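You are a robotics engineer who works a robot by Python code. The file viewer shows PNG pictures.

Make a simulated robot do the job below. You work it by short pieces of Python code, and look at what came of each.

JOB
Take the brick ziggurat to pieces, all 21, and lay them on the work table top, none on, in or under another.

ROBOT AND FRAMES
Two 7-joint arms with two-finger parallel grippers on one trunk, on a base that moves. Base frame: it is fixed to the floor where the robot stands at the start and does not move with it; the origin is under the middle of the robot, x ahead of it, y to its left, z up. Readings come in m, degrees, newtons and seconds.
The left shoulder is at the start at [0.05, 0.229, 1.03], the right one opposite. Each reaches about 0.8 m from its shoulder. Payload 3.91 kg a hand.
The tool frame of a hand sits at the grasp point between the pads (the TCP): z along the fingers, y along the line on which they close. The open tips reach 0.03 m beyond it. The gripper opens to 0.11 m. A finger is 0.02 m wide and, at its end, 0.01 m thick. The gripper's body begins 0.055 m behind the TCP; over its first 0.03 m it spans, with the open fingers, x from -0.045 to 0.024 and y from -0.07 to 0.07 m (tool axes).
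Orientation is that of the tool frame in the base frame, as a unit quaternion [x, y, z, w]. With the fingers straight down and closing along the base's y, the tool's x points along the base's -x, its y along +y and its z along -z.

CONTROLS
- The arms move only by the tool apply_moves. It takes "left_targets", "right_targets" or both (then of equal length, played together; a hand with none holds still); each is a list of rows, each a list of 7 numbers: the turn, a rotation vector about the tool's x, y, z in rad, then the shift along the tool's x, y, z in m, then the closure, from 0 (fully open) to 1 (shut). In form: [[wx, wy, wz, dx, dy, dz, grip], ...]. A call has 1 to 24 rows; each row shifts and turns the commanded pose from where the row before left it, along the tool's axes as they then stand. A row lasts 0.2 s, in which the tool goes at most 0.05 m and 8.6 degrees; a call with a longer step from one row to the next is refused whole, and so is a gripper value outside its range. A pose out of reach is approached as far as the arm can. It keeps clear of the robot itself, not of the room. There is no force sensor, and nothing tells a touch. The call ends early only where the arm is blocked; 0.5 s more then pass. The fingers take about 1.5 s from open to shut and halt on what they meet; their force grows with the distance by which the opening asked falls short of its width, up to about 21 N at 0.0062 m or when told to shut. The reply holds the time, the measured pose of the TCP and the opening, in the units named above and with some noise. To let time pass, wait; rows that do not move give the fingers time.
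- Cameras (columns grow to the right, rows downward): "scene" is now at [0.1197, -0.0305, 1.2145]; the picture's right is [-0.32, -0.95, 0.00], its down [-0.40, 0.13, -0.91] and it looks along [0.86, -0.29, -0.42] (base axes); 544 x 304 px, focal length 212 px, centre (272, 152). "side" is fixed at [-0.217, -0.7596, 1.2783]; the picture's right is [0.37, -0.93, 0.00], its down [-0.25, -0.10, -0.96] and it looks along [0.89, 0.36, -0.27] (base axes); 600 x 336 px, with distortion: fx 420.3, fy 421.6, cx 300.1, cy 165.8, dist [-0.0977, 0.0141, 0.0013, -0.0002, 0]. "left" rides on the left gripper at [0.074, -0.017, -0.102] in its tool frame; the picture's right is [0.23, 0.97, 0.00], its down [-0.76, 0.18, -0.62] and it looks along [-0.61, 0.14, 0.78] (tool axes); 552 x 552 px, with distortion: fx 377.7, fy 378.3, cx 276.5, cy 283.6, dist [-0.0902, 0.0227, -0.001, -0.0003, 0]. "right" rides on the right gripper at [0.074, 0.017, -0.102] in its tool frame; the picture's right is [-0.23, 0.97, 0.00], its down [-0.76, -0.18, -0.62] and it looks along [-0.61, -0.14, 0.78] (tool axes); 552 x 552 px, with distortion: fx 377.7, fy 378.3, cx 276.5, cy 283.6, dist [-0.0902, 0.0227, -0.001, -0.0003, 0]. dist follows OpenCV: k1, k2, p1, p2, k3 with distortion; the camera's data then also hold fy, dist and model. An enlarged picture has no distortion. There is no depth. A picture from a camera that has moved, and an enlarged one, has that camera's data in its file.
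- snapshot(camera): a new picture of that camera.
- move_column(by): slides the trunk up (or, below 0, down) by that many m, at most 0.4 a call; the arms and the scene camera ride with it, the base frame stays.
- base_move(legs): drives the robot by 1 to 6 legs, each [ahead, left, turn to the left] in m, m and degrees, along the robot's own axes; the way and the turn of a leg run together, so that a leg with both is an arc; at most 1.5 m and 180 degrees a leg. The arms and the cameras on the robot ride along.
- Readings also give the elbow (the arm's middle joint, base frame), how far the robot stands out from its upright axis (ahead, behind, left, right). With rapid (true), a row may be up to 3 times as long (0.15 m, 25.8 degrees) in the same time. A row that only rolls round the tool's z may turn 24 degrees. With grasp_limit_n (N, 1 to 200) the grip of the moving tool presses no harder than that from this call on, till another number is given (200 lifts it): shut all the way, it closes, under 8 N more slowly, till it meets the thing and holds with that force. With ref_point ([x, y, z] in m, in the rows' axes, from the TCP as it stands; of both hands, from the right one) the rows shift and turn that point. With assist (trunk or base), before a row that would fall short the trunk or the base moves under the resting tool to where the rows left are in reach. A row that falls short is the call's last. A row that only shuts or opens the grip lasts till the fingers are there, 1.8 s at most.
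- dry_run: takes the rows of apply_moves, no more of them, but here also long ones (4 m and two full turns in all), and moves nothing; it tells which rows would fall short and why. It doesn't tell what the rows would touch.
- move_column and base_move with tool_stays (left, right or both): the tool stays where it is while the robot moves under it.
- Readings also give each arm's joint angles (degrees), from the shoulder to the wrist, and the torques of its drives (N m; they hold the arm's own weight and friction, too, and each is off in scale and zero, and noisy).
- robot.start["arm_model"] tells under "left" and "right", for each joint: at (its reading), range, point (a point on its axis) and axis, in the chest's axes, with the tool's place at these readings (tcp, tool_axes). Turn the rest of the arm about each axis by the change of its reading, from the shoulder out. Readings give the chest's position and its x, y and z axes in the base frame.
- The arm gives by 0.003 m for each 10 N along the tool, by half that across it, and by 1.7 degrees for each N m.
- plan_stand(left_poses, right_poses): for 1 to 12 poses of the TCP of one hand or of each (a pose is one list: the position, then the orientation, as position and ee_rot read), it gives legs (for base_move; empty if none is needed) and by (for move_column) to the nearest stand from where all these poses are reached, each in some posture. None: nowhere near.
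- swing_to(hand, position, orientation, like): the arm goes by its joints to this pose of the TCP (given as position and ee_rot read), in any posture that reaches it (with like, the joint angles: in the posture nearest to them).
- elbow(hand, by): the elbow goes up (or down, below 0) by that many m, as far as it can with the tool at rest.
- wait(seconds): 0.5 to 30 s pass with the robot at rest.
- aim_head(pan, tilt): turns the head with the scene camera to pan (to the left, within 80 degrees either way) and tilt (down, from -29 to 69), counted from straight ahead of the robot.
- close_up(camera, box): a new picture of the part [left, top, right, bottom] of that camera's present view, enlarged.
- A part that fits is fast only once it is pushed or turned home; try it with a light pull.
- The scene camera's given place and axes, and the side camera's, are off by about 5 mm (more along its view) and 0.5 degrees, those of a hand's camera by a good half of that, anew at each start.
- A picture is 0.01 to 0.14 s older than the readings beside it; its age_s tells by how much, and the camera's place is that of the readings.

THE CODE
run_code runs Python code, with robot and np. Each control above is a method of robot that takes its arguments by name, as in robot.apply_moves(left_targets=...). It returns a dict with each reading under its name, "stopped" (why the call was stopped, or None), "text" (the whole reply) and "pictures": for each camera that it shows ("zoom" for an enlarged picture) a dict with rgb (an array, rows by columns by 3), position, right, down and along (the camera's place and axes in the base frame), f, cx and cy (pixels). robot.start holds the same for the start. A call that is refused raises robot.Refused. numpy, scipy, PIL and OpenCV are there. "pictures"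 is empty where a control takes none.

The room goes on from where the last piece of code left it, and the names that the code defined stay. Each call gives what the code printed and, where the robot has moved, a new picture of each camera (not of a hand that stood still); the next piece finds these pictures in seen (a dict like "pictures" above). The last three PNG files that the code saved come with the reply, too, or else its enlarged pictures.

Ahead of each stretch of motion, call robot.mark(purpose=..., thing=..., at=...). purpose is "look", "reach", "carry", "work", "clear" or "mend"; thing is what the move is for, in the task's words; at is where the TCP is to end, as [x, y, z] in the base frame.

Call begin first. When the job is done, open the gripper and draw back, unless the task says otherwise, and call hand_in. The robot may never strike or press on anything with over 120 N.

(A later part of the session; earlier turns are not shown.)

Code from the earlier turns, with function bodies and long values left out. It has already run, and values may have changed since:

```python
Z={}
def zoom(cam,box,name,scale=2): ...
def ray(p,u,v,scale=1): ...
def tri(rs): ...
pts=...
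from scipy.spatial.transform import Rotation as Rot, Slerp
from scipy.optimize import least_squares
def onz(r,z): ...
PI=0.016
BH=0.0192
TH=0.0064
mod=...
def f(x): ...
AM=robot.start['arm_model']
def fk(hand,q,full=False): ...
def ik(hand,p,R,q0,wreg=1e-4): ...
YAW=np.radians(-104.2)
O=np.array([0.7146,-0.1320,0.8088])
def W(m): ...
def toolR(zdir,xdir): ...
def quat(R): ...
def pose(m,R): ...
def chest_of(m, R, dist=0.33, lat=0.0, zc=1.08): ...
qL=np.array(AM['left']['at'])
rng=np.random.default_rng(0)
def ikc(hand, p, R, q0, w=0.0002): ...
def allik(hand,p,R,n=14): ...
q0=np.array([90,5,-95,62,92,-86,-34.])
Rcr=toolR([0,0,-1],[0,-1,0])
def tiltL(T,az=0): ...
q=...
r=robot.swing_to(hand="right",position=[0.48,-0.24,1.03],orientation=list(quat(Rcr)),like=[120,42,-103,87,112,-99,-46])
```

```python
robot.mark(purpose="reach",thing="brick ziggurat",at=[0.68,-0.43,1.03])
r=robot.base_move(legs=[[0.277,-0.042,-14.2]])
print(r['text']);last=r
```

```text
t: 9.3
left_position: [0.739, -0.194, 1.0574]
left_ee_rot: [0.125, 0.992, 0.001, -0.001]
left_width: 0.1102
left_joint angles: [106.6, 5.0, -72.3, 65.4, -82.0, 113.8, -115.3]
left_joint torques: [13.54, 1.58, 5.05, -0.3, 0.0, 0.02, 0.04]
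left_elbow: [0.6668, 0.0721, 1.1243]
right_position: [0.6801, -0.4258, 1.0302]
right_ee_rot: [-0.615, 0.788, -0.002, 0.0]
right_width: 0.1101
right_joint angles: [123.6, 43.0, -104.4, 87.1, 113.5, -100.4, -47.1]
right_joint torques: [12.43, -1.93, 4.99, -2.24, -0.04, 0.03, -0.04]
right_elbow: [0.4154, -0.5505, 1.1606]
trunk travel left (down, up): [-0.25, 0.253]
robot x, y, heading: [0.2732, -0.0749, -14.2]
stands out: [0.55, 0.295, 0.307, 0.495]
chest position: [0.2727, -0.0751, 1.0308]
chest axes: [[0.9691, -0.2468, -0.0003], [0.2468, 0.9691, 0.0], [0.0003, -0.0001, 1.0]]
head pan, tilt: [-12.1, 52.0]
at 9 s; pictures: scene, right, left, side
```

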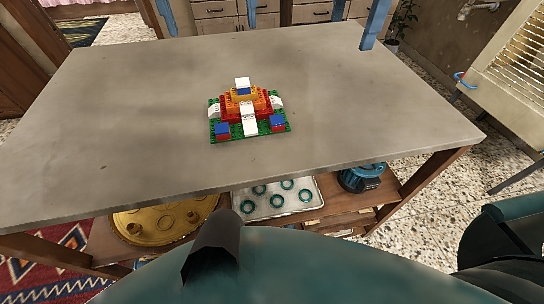

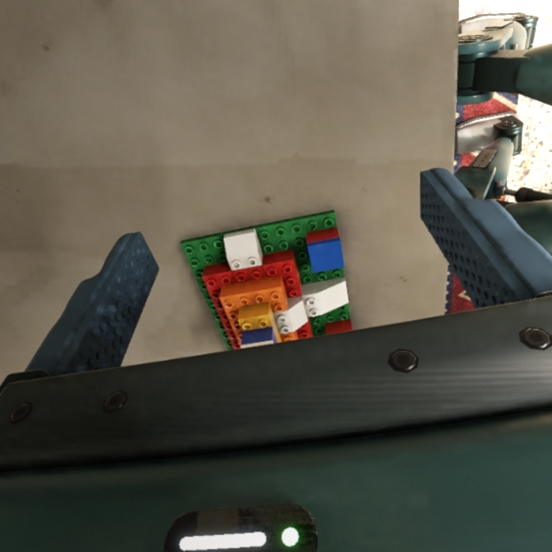

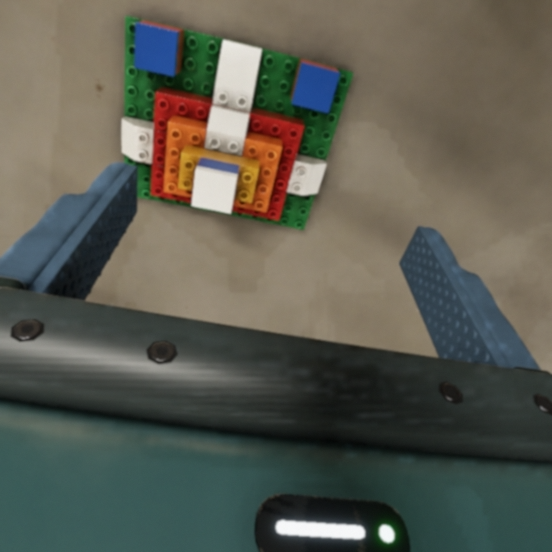

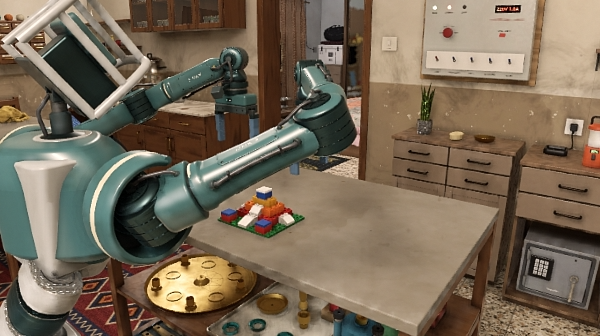

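```python
S0={k:v for k,v in seen.items()}
zoom("left",[110,0,360,250],"l1")
zoom("right",[170,180,370,380],"r1")
zoom("scene",[195,72,305,150],"s3")
```

```text
l1 {'position': array([ 0.6623, -0.193 ,  1.1614]), 'right': array([ 0.0203,  0.9998, -0.0011]), 'down': array([ 0.7818, -0.0151,  0.6233]), 'along': array([ 0.6232, -0.0135, -0.782 ]), 'f': 781.4, 'cx': 367.8, 'cy': 621.5, 'age_s': 0.026} (552, 552, 3)
r1 {'position': array([ 0.6445, -0.4918,  1.1332]), 'right': array([-0.8897,  0.4566, -0.004 ]), 'down': array([0.3558, 0.6988, 0.6206]), 'along': array([ 0.2862,  0.5507, -0.7842]), 'f': 1028.9, 'cx': 294.0, 'cy': 285.5, 'age_s': 0.026} (552, 552, 3)
s3 {'position': array([ 0.3712, -0.1168,  1.1733]), 'right': array([-0.4439, -0.8961,  0.    ]), 'down': array([-0.7061,  0.3498, -0.6157]), 'along': array([ 0.5517, -0.2733, -0.788 ]), 'f': 826.1, 'cx': 357.7, 'cy': 311.8, 'age_s': 0.041} (304, 544, 3)
at 9 s; pictures: l1.png, r1.png, s3.png
```

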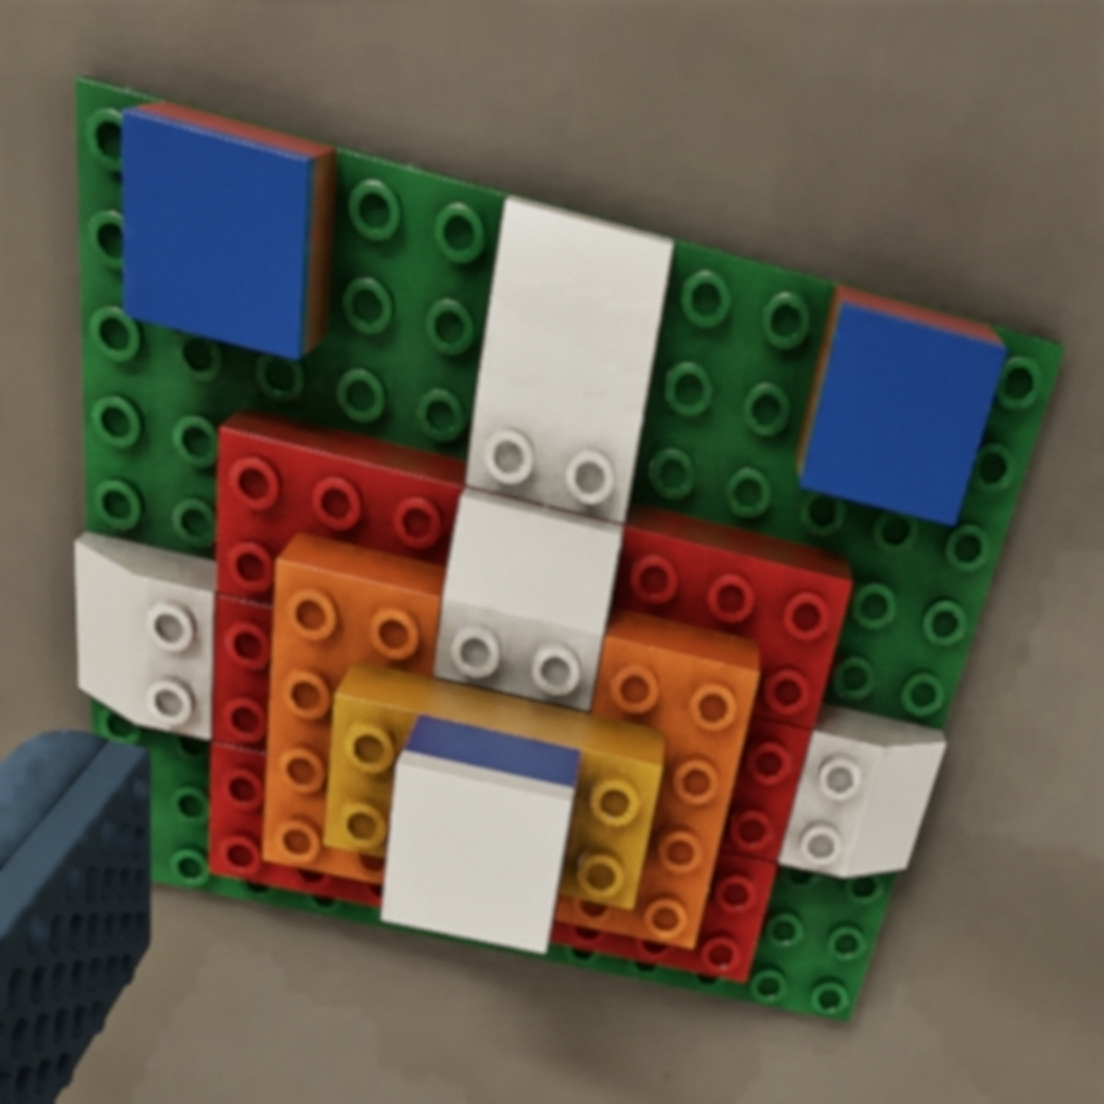

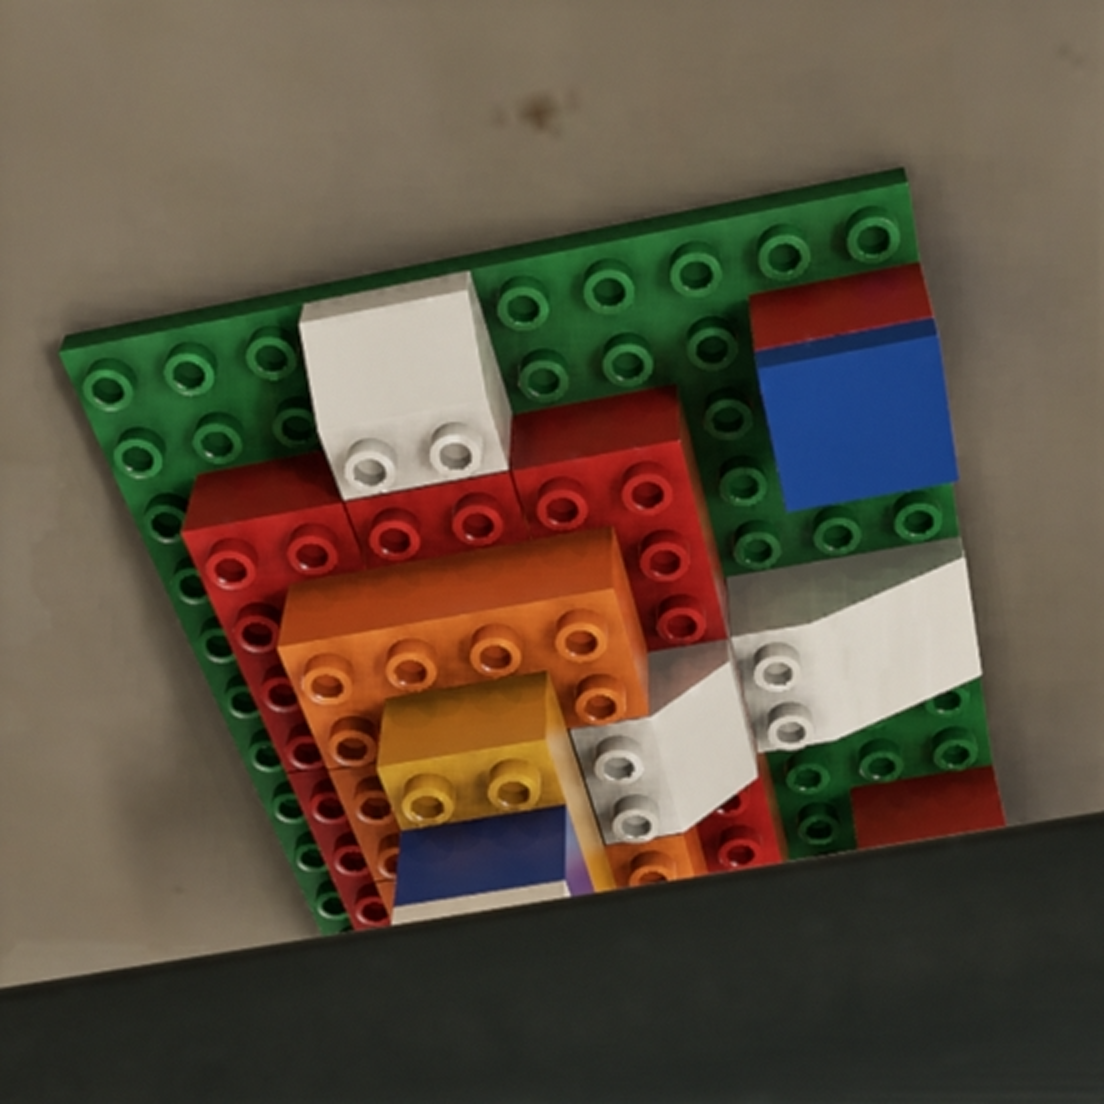

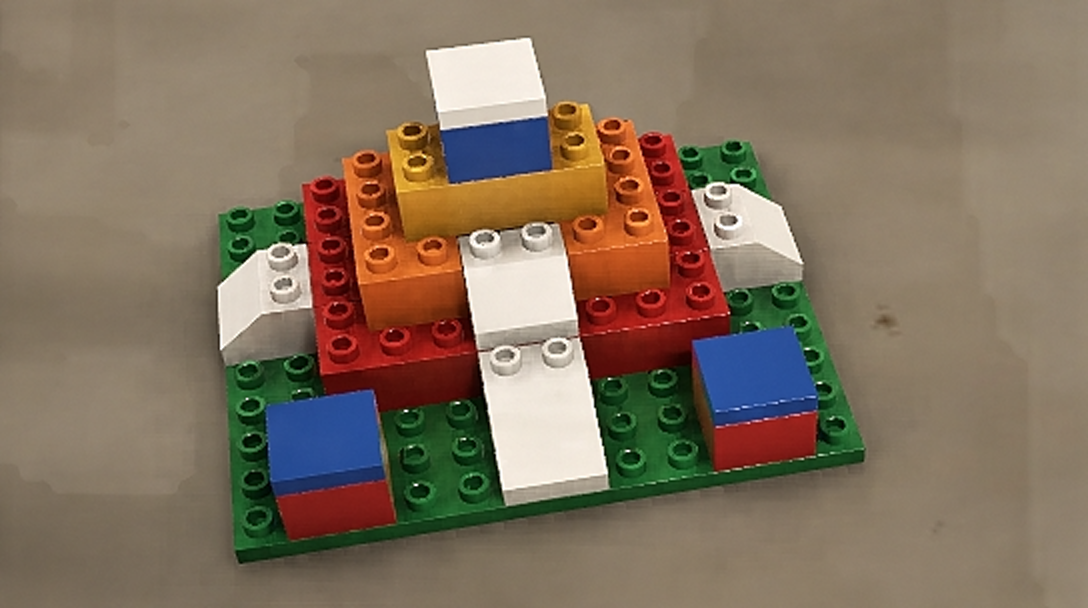

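```python
SH=0.0046;SR=0.0047;PT=0.0056
# name: (col0,row0,ncol,nrow,z0,height,kind,dir)
PC={'plate':(0,0,12,10,-PT,PT,'brick',None),
'wtile':(5,5,2,2,4*BH,TH,'tile',None),'blue':(5,5,2,2,3*BH,BH,'brick',None),'yellow':(4,5,4,2,2*BH,BH,'brick',None),
'orR':(7,4,2,4,BH,BH,'brick',None),'orL':(3,4,2,4,BH,BH,'brick',None),'orM':(5,5,2,3,BH,BH,'brick',None),
'slU':(5,3,2,2,BH,BH,'slope','F'),'slF':(5,0,2,3,0,BH,'slope','F'),'slR':(10,5,2,2,0,BH,'slope','R'),'slL':(0,5,2,2,0,BH,'slope','L'),
'poL':(1,0,2,2,0,BH,'brick',None),'poR':(9,0,2,2,0,BH,'brick',None),'tiL':(1,0,2,2,BH,TH,'tile',None),'tiR':(9,0,2,2,BH,TH,'tile',None),
'rFR':(6,3,4,2,0,BH,'brick',None),'rMR':(6,5,4,2,0,BH,'brick',None),'rBR':(6,7,4,2,0,BH,'brick',None),
'rFL':(2,3,4,2,0,BH,'brick',None),'rML':(2,5,4,2,0,BH,'brick',None),'rBL':(2,7,4,2,0,BH,'brick',None)}
present=set(PC)
def box(n):
    c,r_,nc,nr,z,h,k,d=PC[n];return np.array([c*PI,r_*PI,z]),np.array([(c+nc)*PI,(r_+nr)*PI,z+h])
def studs(n):
    c,r_,nc,nr,z,h,k,d=PC[n]
    if k=='tile':return []
    L=[(i,j) for i in range(c,c+nc) for j in range(r_,r_+nr)]
    if k=='slope':L=[(i,j) for i,j in L if (d=='F' and j==r_+nr-1) or (d=='R' and i==c) or (d=='L' and i==c+nc-1)]
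    return [np.array([(i+.5)*PI,(j+.5)*PI,z+h+SH]) for i,j in L]
def proj(p,X,corr=None):
    Rc=np.array([p['right'],p['down'],p['along']],float);U,_,Vt=np.linalg.svd(Rc);Rc=U@Vt
    Y=(np.atleast_2d(X)-np.array(p['position']))@Rc.T
    if corr is not None: Y=(Y-corr[:3])@Rot.from_rotvec(corr[3:]).as_matrix()
    x=Y[:,0]/Y[:,2];y=Y[:,1]/Y[:,2]
    if p.get('dist') is not None:
        k1,k2,p1,p2,k3=p['dist'];r2=x*x+y*y;g=1+k1*r2+k2*r2*r2
        x,y=x*g+2*p1*x*y+p2*(r2+2*x*x),y*g+p1*(r2+2*y*y)+2*p2*x*y
    return np.c_[p['f']*x+p['cx'],p.get('fy',p['f'])*y+p['cy']]
def st(i,j,l):return ((i+.5)*PI,(j+.5)*PI,l*BH+SH)
def co(i,j,z):return (i*PI,j*PI,z)
zt=BH+TH;zw=4*BH+TH
OBS=[]
def addobs(cam,p,L,scale=2):
    OBS.append((cam,{k:v for k,v in p.items() if k!='rgb'},np.array([m for m,_ in L],float),(np.array([x for _,x in L],float)+.5)/scale-.5))
addobs('left',Z['l1'],[(co(12,0,0),(77,76)),(co(0,0,0),(1064,346)),(co(0,10,0),(852,1021)),(co(11,0,zt),(124,111)),(co(9,0,zt),(312,158)),(co(9,2,zt),(300,358)),(co(11,2,zt),(124,313)),
(co(3,0,zt),(844,302)),(co(1,0,zt),(1005,346)),(co(1,2,zt),(955,525)),(co(3,2,zt),(801,484)),(co(7,5,zw),(398,764)),(co(5,5,zw),(574,800)),(co(5,7,zw),(546,953)),(co(7,7,zw),(382,919)),
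(co(10,3,BH),(220,428)),(co(2,3,BH),(851,579)),(co(2,9,BH),(747,982)),(co(10,9,BH),(210,873)),(st(6,2,1),(509,457)),(st(5,2,1),(589,476)),(st(6,4,2),(475,651)),(st(5,4,2),(555,670)),(st(7,5,3),(368,746)),(st(4,5,3),(615,801)),(st(0,9,0),(829,998)),(st(8,0,0),(374,208)),(st(3,0,0),(786,319))])
addobs('right',Z['r1'],[(co(12,0,0),(907,181)),(co(12,10,0),(61,352)),(st(11,0,0),(873,238)),(st(11,2,0),(695,271)),(st(11,4,0),(523,305)),(st(11,7,0),(270,354)),(st(11,9,0),(108,387)),
(st(9,3,1),(647,492)),(st(9,5,1),(477,523)),(st(9,8,1),(231,567)),(st(8,4,2),(580,638)),(st(8,7,2),(326,683)),(st(7,5,3),(513,788)),(st(7,6,3),(425,802)),(st(6,4,2),(618,763)),(st(5,4,2),(635,822)),(st(6,2,1),(777,668)),(st(5,2,1),(789,729)),(st(10,5,1),(455,450)),(st(10,6,1),(370,466)),(st(4,0,0),(954,748)),(co(9,0,zt),(958,480)),(co(9,2,zt),(787,511))])
addobs('scene',Z['s3'],[(co(0,0,0),(236,550)),(co(12,0,0),(864,449)),(co(12,10,0),(750,141)),(co(0,10,0),(219,214)),(co(5,7,zw),(426,51)),(co(7,7,zw),(532,38)),(co(7,5,zw),(545,97)),(co(5,5,zw),(436,111)),(st(5,2,1),(505,356)),(st(6,2,1),(557,348)),(st(5,4,2),(484,239)),(st(6,4,2),(536,232)),(st(0,0,0),(257,518)),(st(11,0,0),(835,424)),(st(4,5,3),(416,162)),(st(7,5,3),(574,142))])
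addobs('scene',Z['s0'],[(m,pts[k][0]) for k,m in mod.items()])
addobs('side',Z['d0'],[(m,pts[k][1]) for k,m in mod.items()])
CAMS=['left','right','scene','side'];SIG={'left':(.003,.005),'right':(.003,.005),'scene':(.006,.009),'side':(.006,.009)}
def fb(x):
    R=Rot.from_euler('z',x[3]).as_matrix();res=[]
    for cam,p,M,uv in OBS:
        c=x[5+6*CAMS.index(cam):][:6]
        res.append(((proj(p,x[:3]+x[4]*M@R.T,c)-uv)/1.0).ravel())
    for i,cam in enumerate(CAMS):
        c=x[5+6*i:][:6];res.append(np.r_[c[:3]/SIG[cam][0],c[3:]/SIG[cam][1]])
    res.append([(x[4]-1)/0.02])
    return np.concatenate(res)
sb=least_squares(fb,np.r_[O,YAW,1,np.zeros(24)],x_scale=0.001)
print(sb.x[:5],np.degrees(sb.x[3]),np.sqrt(np.mean(sb.fun**2)));print(sb.x[5:].reshape(4,6).round(4))
print(np.sqrt(np.diag(np.linalg.inv(sb.jac.T@sb.jac)))[:5])
print(sb.fun.round(1))
```

```text
[ 0.71814449 -0.13171763  0.80385439 -1.82040068  0.99892298] -104.30127616944529 1.7033026168211922
[[-0.0037 -0.0007  0.0007 -0.0009 -0.0003  0.0029]
 [ 0.004   0.0081  0.0002  0.0319 -0.0073 -0.0085]
 [ 0.0031 -0.0018  0.001  -0.0027 -0.0047  0.0053]
 [ 0.0027  0.0003 -0.005  -0.0035 -0.0003  0.0001]]
[0.00212194 0.00203257 0.00198793 0.00278956 0.00412797]
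[ -0.9  -0.3   1.   -0.8  -0.6   0.3  -0.9  -1.8  -0.5   0.2   0.4   1.4
   0.3   1.8  -1.2  -0.2   1.3   0.1  -0.3   0.1  -1.4   1.   -0.6  -2.1
  -0.6  -0.9   0.2  -0.7  -0.3  -0.5   0.1  -1.7   1.    0.1  -0.2  -0.7
   0.1  -1.1  -0.1   0.    0.5   0.6   0.4   0.7   0.5   0.4   0.8   1.3
   0.1   0.6   0.6   0.1   0.5   1.5  -0.1   0.8   1.4  -1.   -0.2  -3.2
   0.3   0.8   0.9   1.3   0.6   0.9   1.6   0.5   1.4  -0.4  -0.1   0.4
   0.2  -0.1  -0.2  -0.2  -0.5   0.8  -0.5  -0.4  -1.6   0.7  -0.7   0.6
  -0.7   2.9  -0.4   3.5   0.2   4.6   0.9   4.5   0.    1.   -0.1   0.7
  -2.7 -19.1   1.1   0.1  -1.2  -0.1  -0.6   0.5   0.4  -0.2  -0.2  -0.3
  -0.   -0.4  -0.3   0.4  -0.7   0.2   0.6   1.3   0.5   1.5  -0.1  -0.6
  -0.1  -0.5   0.1  -0.4  -0.1  -0.6   0.3  -0.8  -0.5   0.    0.7  -0.2
   0.2  -0.9  -0.7  -0.2   0.5   0.1   0.4  -0.6   0.7   0.9   0.1   0.2
  -0.3  -0.2  -0.   -0.1  -0.6   0.5   0.4   0.1   0.1   0.4   0.6   0.1
  -1.4  -0.6  -0.5   0.   -0.2  -2.    1.   -0.6  -0.8   0.7  -0.5   1.2
   0.7   0.5  -0.1  -0.4  -0.4  -1.7  -0.    1.   -0.6  -1.2   0.2   1.4
   1.3   1.1  -1.2  -0.2   0.2  -0.2  -0.1   0.6   1.3   2.7   0.1   6.4
  -1.5  -1.7   0.5  -0.3   0.2  -0.3  -0.5   0.6   0.4   0.1  -0.8  -0.4
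  -0.    0.   -0.1]
at 9 s; pictures: none, as the robot has not moved
```

```python
OBS[1][2][20]=st(3,0,0)
def fb2(x):
    R=Rot.from_euler('z',x[3]).as_matrix();res=[]
    for cam,p,M,uv in OBS:
        c=x[5+6*CAMS.index(cam):][:6]
        M=M.copy();l=np.floor(M[:,2]/BH+1e-6);fr=M[:,2]-l*BH
        M[:,2]=l*x[29]+np.where(np.abs(fr-SH)<1e-5,x[30],0)+np.where(np.abs(fr-TH)<1e-5,x[31],0)
        res.append(((proj(p,x[:3]+x[4]*M@R.T,c)-uv)/0.7).ravel())
    for i,cam in enumerate(CAMS):
        c=x[5+6*i:][:6];res.append(np.r_[c[:3]/SIG[cam][0],c[3:]/SIG[cam][1]])
    res.append([(x[4]-1)/0.001])
    return np.concatenate(res)
sb=least_squares(fb2,np.r_[O,YAW,1,np.zeros(24),BH,SH,TH],x_scale=0.001,loss='soft_l1')
print(sb.x[:5],np.degrees(sb.x[3]),np.sqrt(np.mean(sb.fun**2)),sb.x[29:]);print(sb.x[5:29].reshape(4,6).round(4))
print(np.sqrt(np.diag(np.linalg.inv(sb.jac.T@sb.jac)))[:5])
zoom("left",[0,140,200,340],"lf1");zoom("left",[360,200,552,392],"lf2")
```

```text
[ 0.7207979  -0.12810363  0.80495926 -1.81983402  0.99974396] -104.2688089173961 0.9207407918519089 [0.01934181 0.00370741 0.00638091]
[[-0.0005  0.0028  0.0013  0.0008  0.0012  0.0033]
 [ 0.      0.      0.0003 -0.0002  0.0008 -0.0009]
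 [-0.0011 -0.0011  0.0001  0.0008 -0.0048  0.0051]
 [ 0.0003  0.0005 -0.0053 -0.001  -0.     -0.0009]]
[0.0016944  0.00192219 0.00174993 0.00279172 0.00102231]
lf1 {'position': array([ 0.6623, -0.193 ,  1.1614]), 'right': array([ 0.0203,  0.9998, -0.0011]), 'down': array([ 0.7818, -0.0151,  0.6233]), 'along': array([ 0.6232, -0.0135, -0.782 ]), 'f': 967.7, 'cx': 748.8, 'cy': 393.6, 'age_s': 0.026} (552, 552, 3)
lf2 {'position': array([ 0.6623, -0.193 ,  1.1614]), 'right': array([ 0.0203,  0.9998, -0.0011]), 'down': array([ 0.7818, -0.0151,  0.6233]), 'along': array([ 0.6232, -0.0135, -0.782 ]), 'f': 1008.0, 'cx': -224.0, 'cy': 239.9, 'age_s': 0.026} (552, 552, 3)
at 9 s; pictures: lf1.png, lf2.png
```

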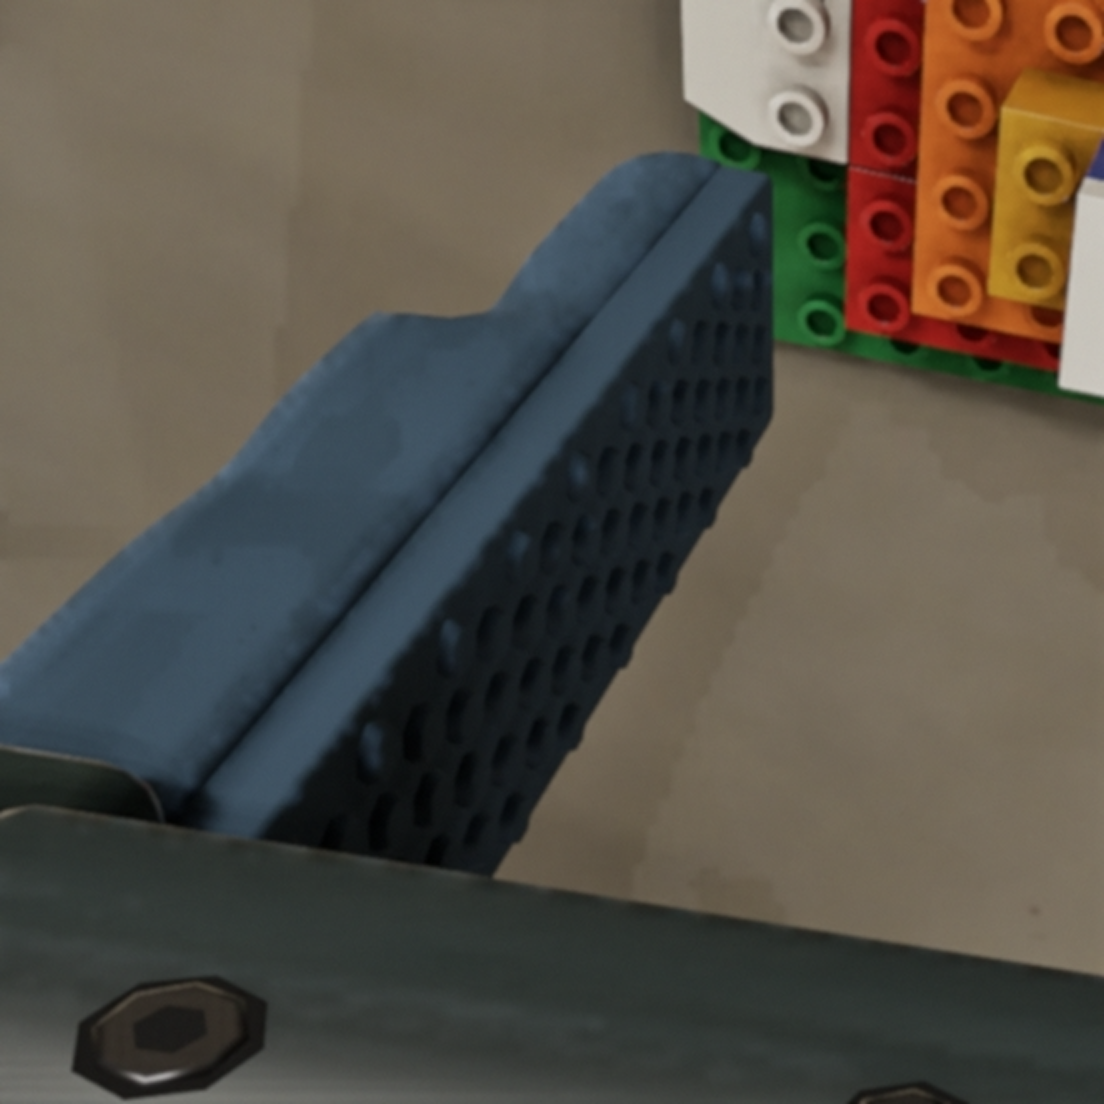

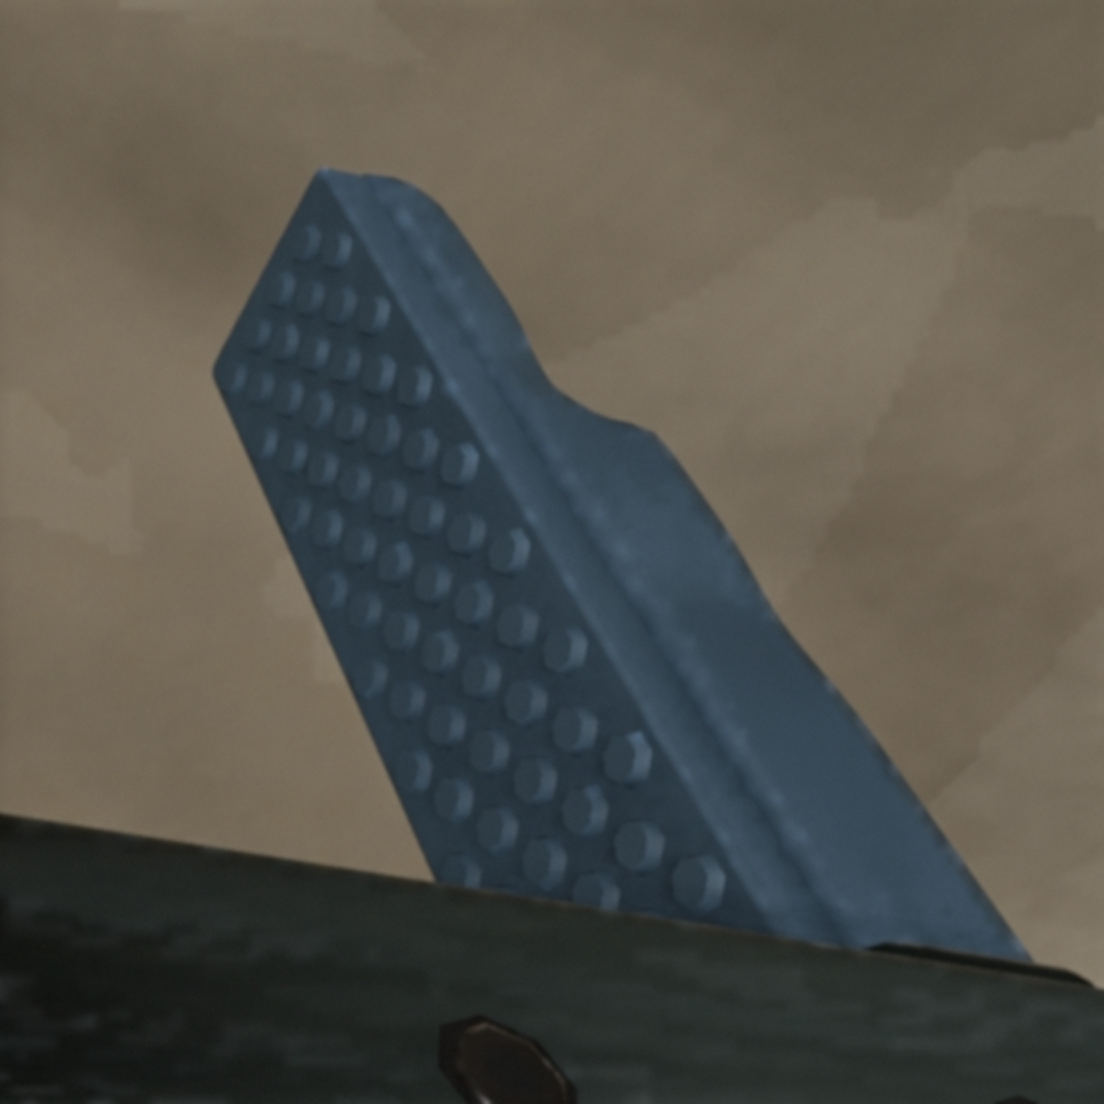

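```python
zoom("right",[0,180,200,380],"rf1");zoom("right",[360,140,552,332],"rf2")
def cur(r,h): return np.array(r[h+'_position']),Rot.from_quat(r[h+'_ee_rot']).as_matrix()
for h,ims in (('left',('lf1','lf2')),('right',('rf1','rf2'))):
    p,R=cur(last,h)
    for nm,sy in zip(ims,(-1,1)):
        X=np.array([[0.01,sy*0.055,0.03],[-0.01,sy*0.055,0.03]])@R.T+p
        print(nm,((proj(Z[nm],X)+.5)*2-.5).round(0))
```

```text
rf1 {'position': array([ 0.6445, -0.4918,  1.1332]), 'right': array([-0.8897,  0.4566, -0.004 ]), 'down': array([0.3558, 0.6988, 0.6206]), 'along': array([ 0.2862,  0.5507, -0.7842]), 'f': 973.0, 'cx': 749.6, 'cy': 284.9, 'age_s': 0.026} (552, 552, 3)
rf2 {'position': array([ 0.6445, -0.4918,  1.1332]), 'right': array([-0.8897,  0.4566, -0.004 ]), 'down': array([0.3558, 0.6988, 0.6206]), 'along': array([ 0.2862,  0.5507, -0.7842]), 'f': 1004.0, 'cx': -223.4, 'cy': 409.5, 'age_s': 0.026} (552, 552, 3)
lf1 [[794. 214.]
 [792. 456.]]
lf2 [[293. 202.]
 [183. 407.]]
rf1 [[773. 294.]
 [880. 495.]]
rf2 [[290. 216.]
 [291. 470.]]
at 9 s; pictures: rf1.png, rf2.png
```

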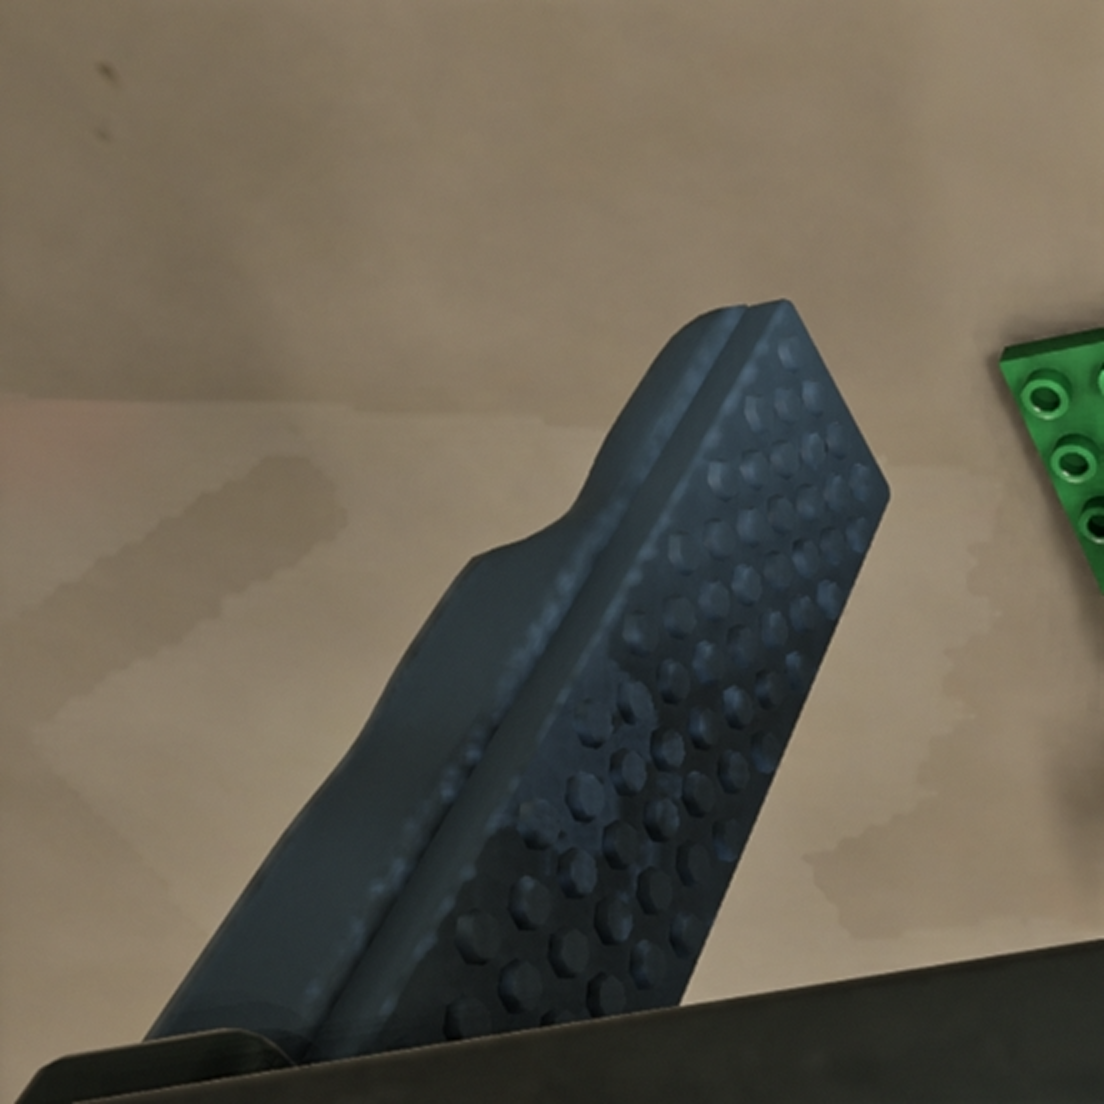

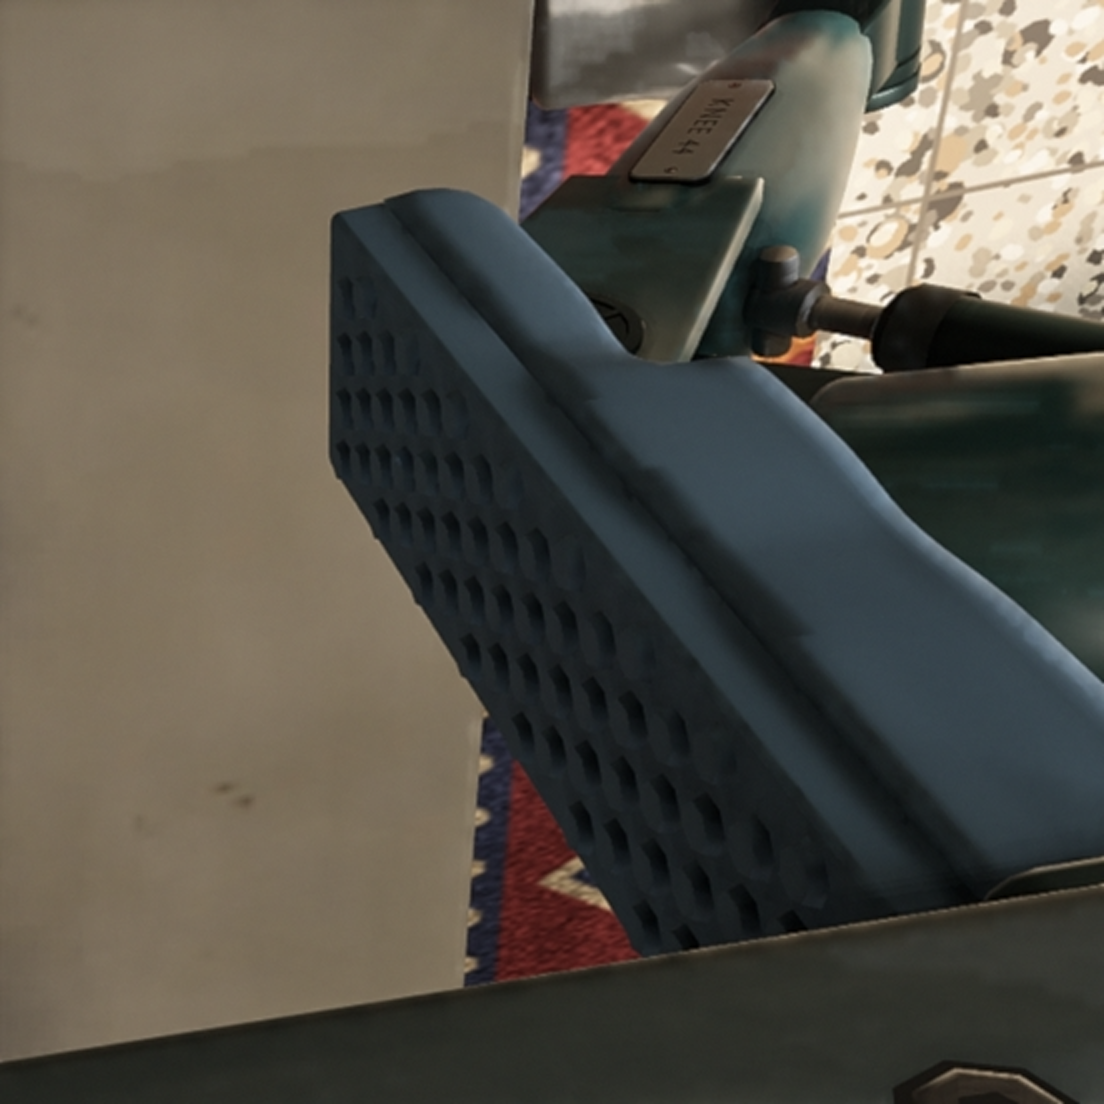

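```python
FO=[]
for h,nm,sy,uv in (('left','lf1',-1,[(770,173),(773,414)]),('left','lf2',1,[(322,167),(212,371)]),('right','rf1',-1,[(789,297),(891,495)]),('right','rf2',1,[(331,214),(329,464)])):
    FO.append((h,{k:v for k,v in Z[nm].items() if k!='rgb'},cur(last,h),sy,(np.array(uv,float)+.5)/2-.5))
def fb3(x):
    res=[fb2(x)]
    a,g,tz=x[32:35]
    for h,p,(pp,R),sy,uv in FO:
        X=np.array([[a,sy*g,tz],[-a,sy*g,tz]])@R.T+pp
        res.append(((proj(p,X,x[5+6*CAMS.index(h):][:6])-uv)/1.5).ravel())
    res.append([(a-.01)/.0005,(g-.055)/.001,(tz-.03)/.0007])
    return np.concatenate(res)
sb=least_squares(fb3,np.r_[sb.x[:32],.01,.055,.03],x_scale=0.001,loss='soft_l1')
print(sb.x[:5],np.degrees(sb.x[3]),np.sqrt(np.mean(sb.fun**2)),sb.x[29:]);print(sb.x[5:29].reshape(4,6).round(4))
print(np.sqrt(np.diag(np.linalg.inv(sb.jac.T@sb.jac)))[:5]);print(sb.fun[-19:].round(1))
O=sb.x[:3].copy();YAW=sb.x[3];RM=Rot.from_euler('z',YAW).as_matrix();CORR={c:sb.x[5+6*i:][:6].copy() for i,c in enumerate(CAMS)}
```

```text
[ 0.72230553 -0.12848495  0.80317655 -1.82087839  1.0001856 ] -104.32864686354512 0.9120660124320916 [0.0193319  0.00379576 0.00650558 0.0096647  0.05544038 0.02961523]
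[[-0.0004  0.0025  0.0035 -0.0001 -0.0007  0.0035]
 [-0.0025  0.0007  0.0012  0.0038  0.0036  0.0004]
 [-0.0016 -0.0024  0.0013 -0.002  -0.0041  0.0056]
 [ 0.0002  0.0008 -0.0044 -0.0019  0.0009 -0.0007]]
[0.00060954 0.00041393 0.0012237  0.00156506 0.00093311]
[ 0.9 -0.7  0.1  0.  -0.4 -0.2 -0.3  0.3 -0.7  0.3 -0.4 -0.3  0.3  0.3
  0.1 -0.1 -0.7  0.4 -0.5]
at 9 s; pictures: none, as the robot has not moved
```

```python
import itertools
def W(m): return O+RM@np.array(m,float)
def Wi(p): return RM.T@(np.array(p,float)-O)
TIP=0.03
CMD={h:list(cur(last,h))+[0.11] for h in ('left','right')}   # commanded TCP pose (base) and opening
def tipm(h,r=None):
    p,R=(CMD[h][0],CMD[h][1]) if r is None else cur(r,h)
    return Wi(p+TIP*R[:,2]),RM.T@R
def slerp(R0,R1,t): return R0@Rot.from_rotvec(t*Rot.from_matrix(R0.T@R1).as_rotvec()).as_matrix()
def ang(R0,R1): return np.degrees(Rot.from_matrix(R0.T@R1).magnitude())
def plan(start,wps,acc=0.016,v0=0.004,v1=0.003):
    """start=(tip,R,w) in model axes; wps: dict(p,R,w,v(m/row),b(blend radius)). Returns one pose per row."""
    P_=[np.array(start[0],float)];Rs=[start[1]];ws=[start[2]];vs=[];bs=[0]
    for w in wps:
        P_.append(np.array(w.get('p',P_[-1]),float));Rs.append(w.get('R',Rs[-1]));ws.append(w.get('w',ws[-1]));vs.append(w.get('v',0.042));bs.append(w.get('b',0.0))
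    n=len(wps);L=[np.linalg.norm(P_[i+1]-P_[i]) for i in range(n)];bs[-1]=0
    fi=[min(0.5,bs[i]/max(L[i],1e-9)) for i in range(n)];fo=[min(0.5,bs[i+1]/max(L[i],1e-9)) for i in range(n)]
    D=[]
    def lin(i,t): return P_[i]+(P_[i+1]-P_[i])*t,slerp(Rs[i],Rs[i+1],t),ws[i]+(ws[i+1]-ws[i])*t
    for i in range(n):
        for t in np.linspace(fi[i],1-fo[i],40): D.append(lin(i,t)+(vs[i],))
        if i<n-1 and bs[i+1]>0:
            a=lin(i,1-fo[i]);c=lin(i+1,fi[i+1]);b=lin(i,1)
            for t in np.linspace(0,1,30)[1:-1]:
                D.append(((1-t)**2*a[0]+2*t*(1-t)*b[0]+t*t*c[0],slerp(slerp(a[1],b[1],t),slerp(b[1],c[1],t),t),(1-t)**2*a[2]+2*t*(1-t)*b[2]+t*t*c[2],vs[i]+(vs[i+1]-vs[i])*t))
    ds=[]
    for a,b in zip(D[:-1],D[1:]):
        dl=max(np.linalg.norm(b[0]-a[0]),np.linalg.norm(b[0]-TIP*b[1][:,2]-a[0]+TIP*a[1][:,2]))
        ds.append(max(dl,ang(a[1],b[1])/7.8*0.042,1e-9))
    v=np.array([d[3] for d in D]);v[0]=min(v[0],v0);v[-1]=min(v[-1],v1)
    for i in range(1,len(v)): v[i]=min(v[i],np.sqrt(v[i-1]**2+2*acc*ds[i-1]))
    for i in range(len(v)-2,-1,-1): v[i]=min(v[i],np.sqrt(v[i+1]**2+2*acc*ds[i]))
    dt=np.maximum(np.array(ds)/((v[1:]+v[:-1])/2),[abs(b[2]-a[2])/0.014 for a,b in zip(D[:-1],D[1:])])
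    T=np.r_[0,np.cumsum(dt)];N=max(1,int(np.ceil(T[-1]-0.05)));out=[]
    for k in range(1,N+1):
        t=T[-1]*k/N;i=min(np.searchsorted(T,t,side='right')-1,len(D)-2);f=np.clip((t-T[i])/max(T[i+1]-T[i],1e-12),0,1)
        a,b=D[i],D[i+1];out.append((a[0]+(b[0]-a[0])*f,slerp(a[1],b[1],f),a[2]+(b[2]-a[2])*f))
    out[-1]=(P_[-1],Rs[-1],ws[-1])
    return out
def S(h): return tipm(h)+(CMD[h][2],)
def torows(h,path):
    p,R,w=CMD[h];rows=[];cm=[]
    for tp,Rm,w in path:
        R2=RM@Rm;p2=W(tp)-TIP*R2[:,2]
        rows.append([float(x) for x in np.r_[Rot.from_matrix(R.T@R2).as_rotvec(),R.T@(p2-p),np.clip(1-w/0.11,0,1)]]);p,R=p2,R2;cm.append([p,R,w])
    return rows,cm
def rep(r,hs=('left','right')):
    for h in hs:
        a,Ra=tipm(h);b,Rb=tipm(h,r)
        print(h,'tip',(b*1000).round(1),'err',((b-a)*1000).round(1),'rot',np.degrees(Rot.from_matrix(Rb@Ra.T).as_rotvec()).round(2),'w',round(r[h+'_width']*1000,1),'q',np.round(r[h+'_joint angles']).astype(int),'tq',r[h+'_joint torques'])
def go(left=None,right=None,quiet=False,**kw):
    global last
    paths={h:list(p) for h,p in (('left',left),('right',right)) if p}
    N=max(len(p) for p in paths.values())
    for p in paths.values(): p+= [p[-1]]*(N-len(p))
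    nch=int(np.ceil(N/24));cuts=np.linspace(0,N,nch+1).round().astype(int)
    for a,b in zip(cuts[:-1],cuts[1:]):
        args={};cms={}
        for h,p in paths.items(): args[h+'_targets'],cms[h]=torows(h,p[a:b])
        r=robot.apply_moves(**args,**kw);last=r
        for h in paths: CMD[h]=cms[h][-1]
        if r['stopped']:
            print('STOPPED',r['stopped']);print(r['text']);rep(r);raise RuntimeError('stopped')
    if not quiet: print('t',r['t'],'rows',N);rep(r)
    return r
CAMT={'left':(np.array([.074,-.017,-.102]),np.array([[.23,.97,0],[-.76,.18,-.62],[-.61,.14,.78]]).T),'right':(np.array([.074,.017,-.102]),np.array([[-.23,.97,0],[-.76,-.18,-.62],[-.61,-.14,.78]]).T)}
def hboxes(h,st_):
    tp,R,w=st_;c0=tp-TIP*R[:,2];B=[]
    def ab(nm,lo,hi): lo=np.array(lo);hi=np.array(hi);B.append((nm,c0+R@((lo+hi)/2),R,np.abs(hi-lo)/2))
    for s_ in (-1,1):
        ab('tip',[-.01,s_*w/2,.005],[.01,s_*(w/2+.01),.03]);ab('fing',[-.01,s_*w/2,-.055],[.01,s_*(w/2+.016),.005])
    ab('body',[-.045,-.07,-.085],[.024,.07,-.055]);ab('body2',[-.045,-.07,-.115],[.035,.07,-.085]);ab('wrist',[-.048,-.048,-.24],[.048,.048,-.115])
    c,Rc=CAMT[h];B.append(('cam',c0+R@(c-0.016*Rc[:,2]),R@Rc,np.array([.02,.02,.02])))
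    return B
_g=np.linspace(-1,1,13)
EP=np.array([np.insert(np.array(s_,float),k,t) for k in range(3) for s_ in itertools.product((-1,1),repeat=2) for t in _g])
def sdf(X,b):
    q=np.abs((X-b[1])@b[2])-b[3];return np.linalg.norm(np.maximum(q,0),axis=1)+np.minimum(q.max(1),0)
def bd(a,b): return min(sdf(a[1]+(EP*a[3])@a[2].T,b).min(),sdf(b[1]+(EP*b[3])@b[2].T,a).min())
LAID={}
def mboxes(skip=()):
    B=[]
    for n in present:
        if n in skip: continue
        lo,hi=box(n);hi=hi.copy()
        B.append((n,(lo+hi)/2,np.eye(3),(hi-lo)/2))
        sd=studs(n)
        if sd:
            sd=np.array(sd);l2=sd.min(0)-[SR,SR,SH];h2=sd.max(0)+[SR,SR,0];B.append((n+'_studs',(l2+h2)/2,np.eye(3),(h2-l2)/2))
    for n,b in LAID.items():
        if n not in skip: B.append(b)
    B.append(('table',np.array([.1,.2,-PT-.02]),np.eye(3),np.array([.6,.35,.02])))
    return B
def mind(A,B):
    best=(9,None,None)
    for a in A:
        for b in B:
            if np.linalg.norm(a[1]-b[1])-np.linalg.norm(a[3])-np.linalg.norm(b[3])>min(best[0],0.06): continue
            d=bd(a,b)
            if d<best[0]: best=(round(float(d),4),a[0],b[0])
    return best
def check(left=None,right=None,skip=()):
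    L=list(left) if left else [S('left')];R_=list(right) if right else [S('right')];N=max(len(L),len(R_));M=mboxes(skip)
    res={'hands':(9,),'left':(9,),'right':(9,)}
    for k in range(N):
        a=hboxes('left',L[min(k,len(L)-1)]);b=hboxes('right',R_[min(k,len(R_)-1)])
        for key,A,B,on in (('hands',a,b,True),('left',a,M,left and k<len(L)),('right',b,M,right and k<len(R_))):
            if on:
                d=mind(A,B)+(k,)
                if d[0]<res[key][0]: res[key]=d
    print('rows',len(L),len(R_),res);return res
def dry(left=None,right=None):
    paths={h:list(p) for h,p in (('left',left),('right',right)) if p};N=max(len(p) for p in paths.values())
    for p in paths.values(): p+= [p[-1]]*(N-len(p))
    idx=np.unique(np.linspace(0,N-1,min(N,24)).round().astype(int))
    r=robot.dry_run(**{h+'_targets':torows(h,[p[i] for i in idx])[0] for h,p in paths.items()});print(r['text'])
RCR=toolR([0,0,-1],[1,0,0]);RCF=toolR([0,0,-1],[0,-1,0]);RCL=toolR([0,0,-1],[-1,0,0])
print(S('left'),S('right'))
RL=tiltL(65);gL=np.array([0.096,0.096,0.056])
pl=plan(S('left'),[dict(p=gL-0.09*RL[:,2]+[0,0,0.02],R=slerp(S('left')[1],RL,0.85),w=0.06,b=0.04),dict(p=gL-0.035*RL[:,2],R=RL,w=0.052)])
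pr=plan(S('right'),[dict(p=[0.12,0.096,0.14],R=RCR,w=0.06,b=0.03,v=0.025),dict(p=[0.098,0.096,0.11],w=0.052)])
pr=[S('right')]*(len(pl)-len(pr))+pr
check(pl,pr);dry(pl,pr)
```

```text
(array([0.05929334, 0.03232202, 0.22422357]), array([[-6.10849071e-04, -9.99998307e-01, -1.73590504e-03],
       [-9.99997317e-01,  6.14725838e-04, -2.23362720e-03],
       [ 2.23469052e-03,  1.73453597e-03, -9.99995999e-01]]), 0.11) (array([0.2985848 , 0.03278294, 0.19702369]), array([[ 0.99998591,  0.00471013,  0.00244716],
       [ 0.00470237, -0.99998393,  0.00316616],
       [ 0.00246204, -0.00315461, -0.99999199]]), 0.11)
rows 16 16 {'hands': (0.0359, 'tip', 'tip', 15), 'left': (0.0115, 'tip', 'yellow', 15), 'right': (0.0286, 'tip', 'wtile', 15)}
every row is in reach
at 9 s; pictures: scene, side
```

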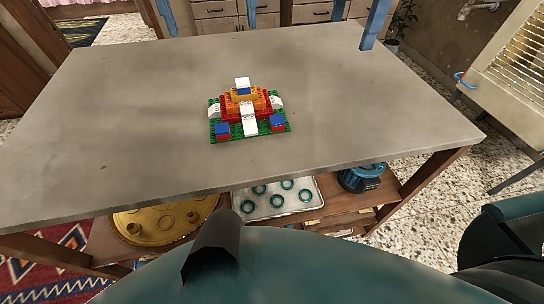

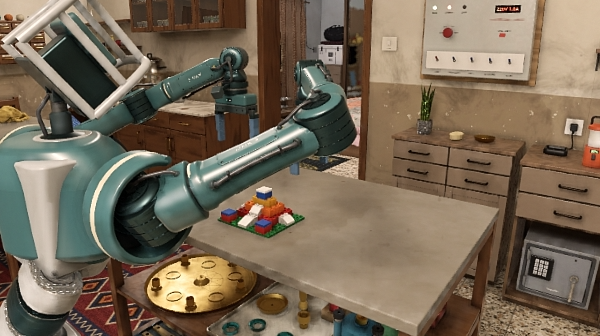

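```python
robot.mark(purpose="reach",thing="white top tile of the ziggurat",at=list(W([0.098,0.096,0.14])))
r=go(pl,pr);print(r['chest position'])
```

```text
t 13.2 rows 16
left tip [66.1 95.8 72.7] err [ 1.9 -0.2  1.9] rot [ 0.13 -0.19 -0.05] w 52.1 q [ 71  33 -71  78 -52  55 -64] tq [14.64, 0.86, 7.1, 2.18, 0.66, -0.41, 0.07]
right tip [ 97.9  95.3 109. ] err [-0.1 -0.7 -1. ] rot [-0.09  0.07  0.2 ] w 51.9 q [ 110   10 -105   64  113  -89  -39] tq [15.48, 1.09, 4.68, -2.54, -0.11, 0.06, -0.09]
[0.2732, -0.0754, 1.0289]
at 13 s; pictures: scene, right, left, side
```

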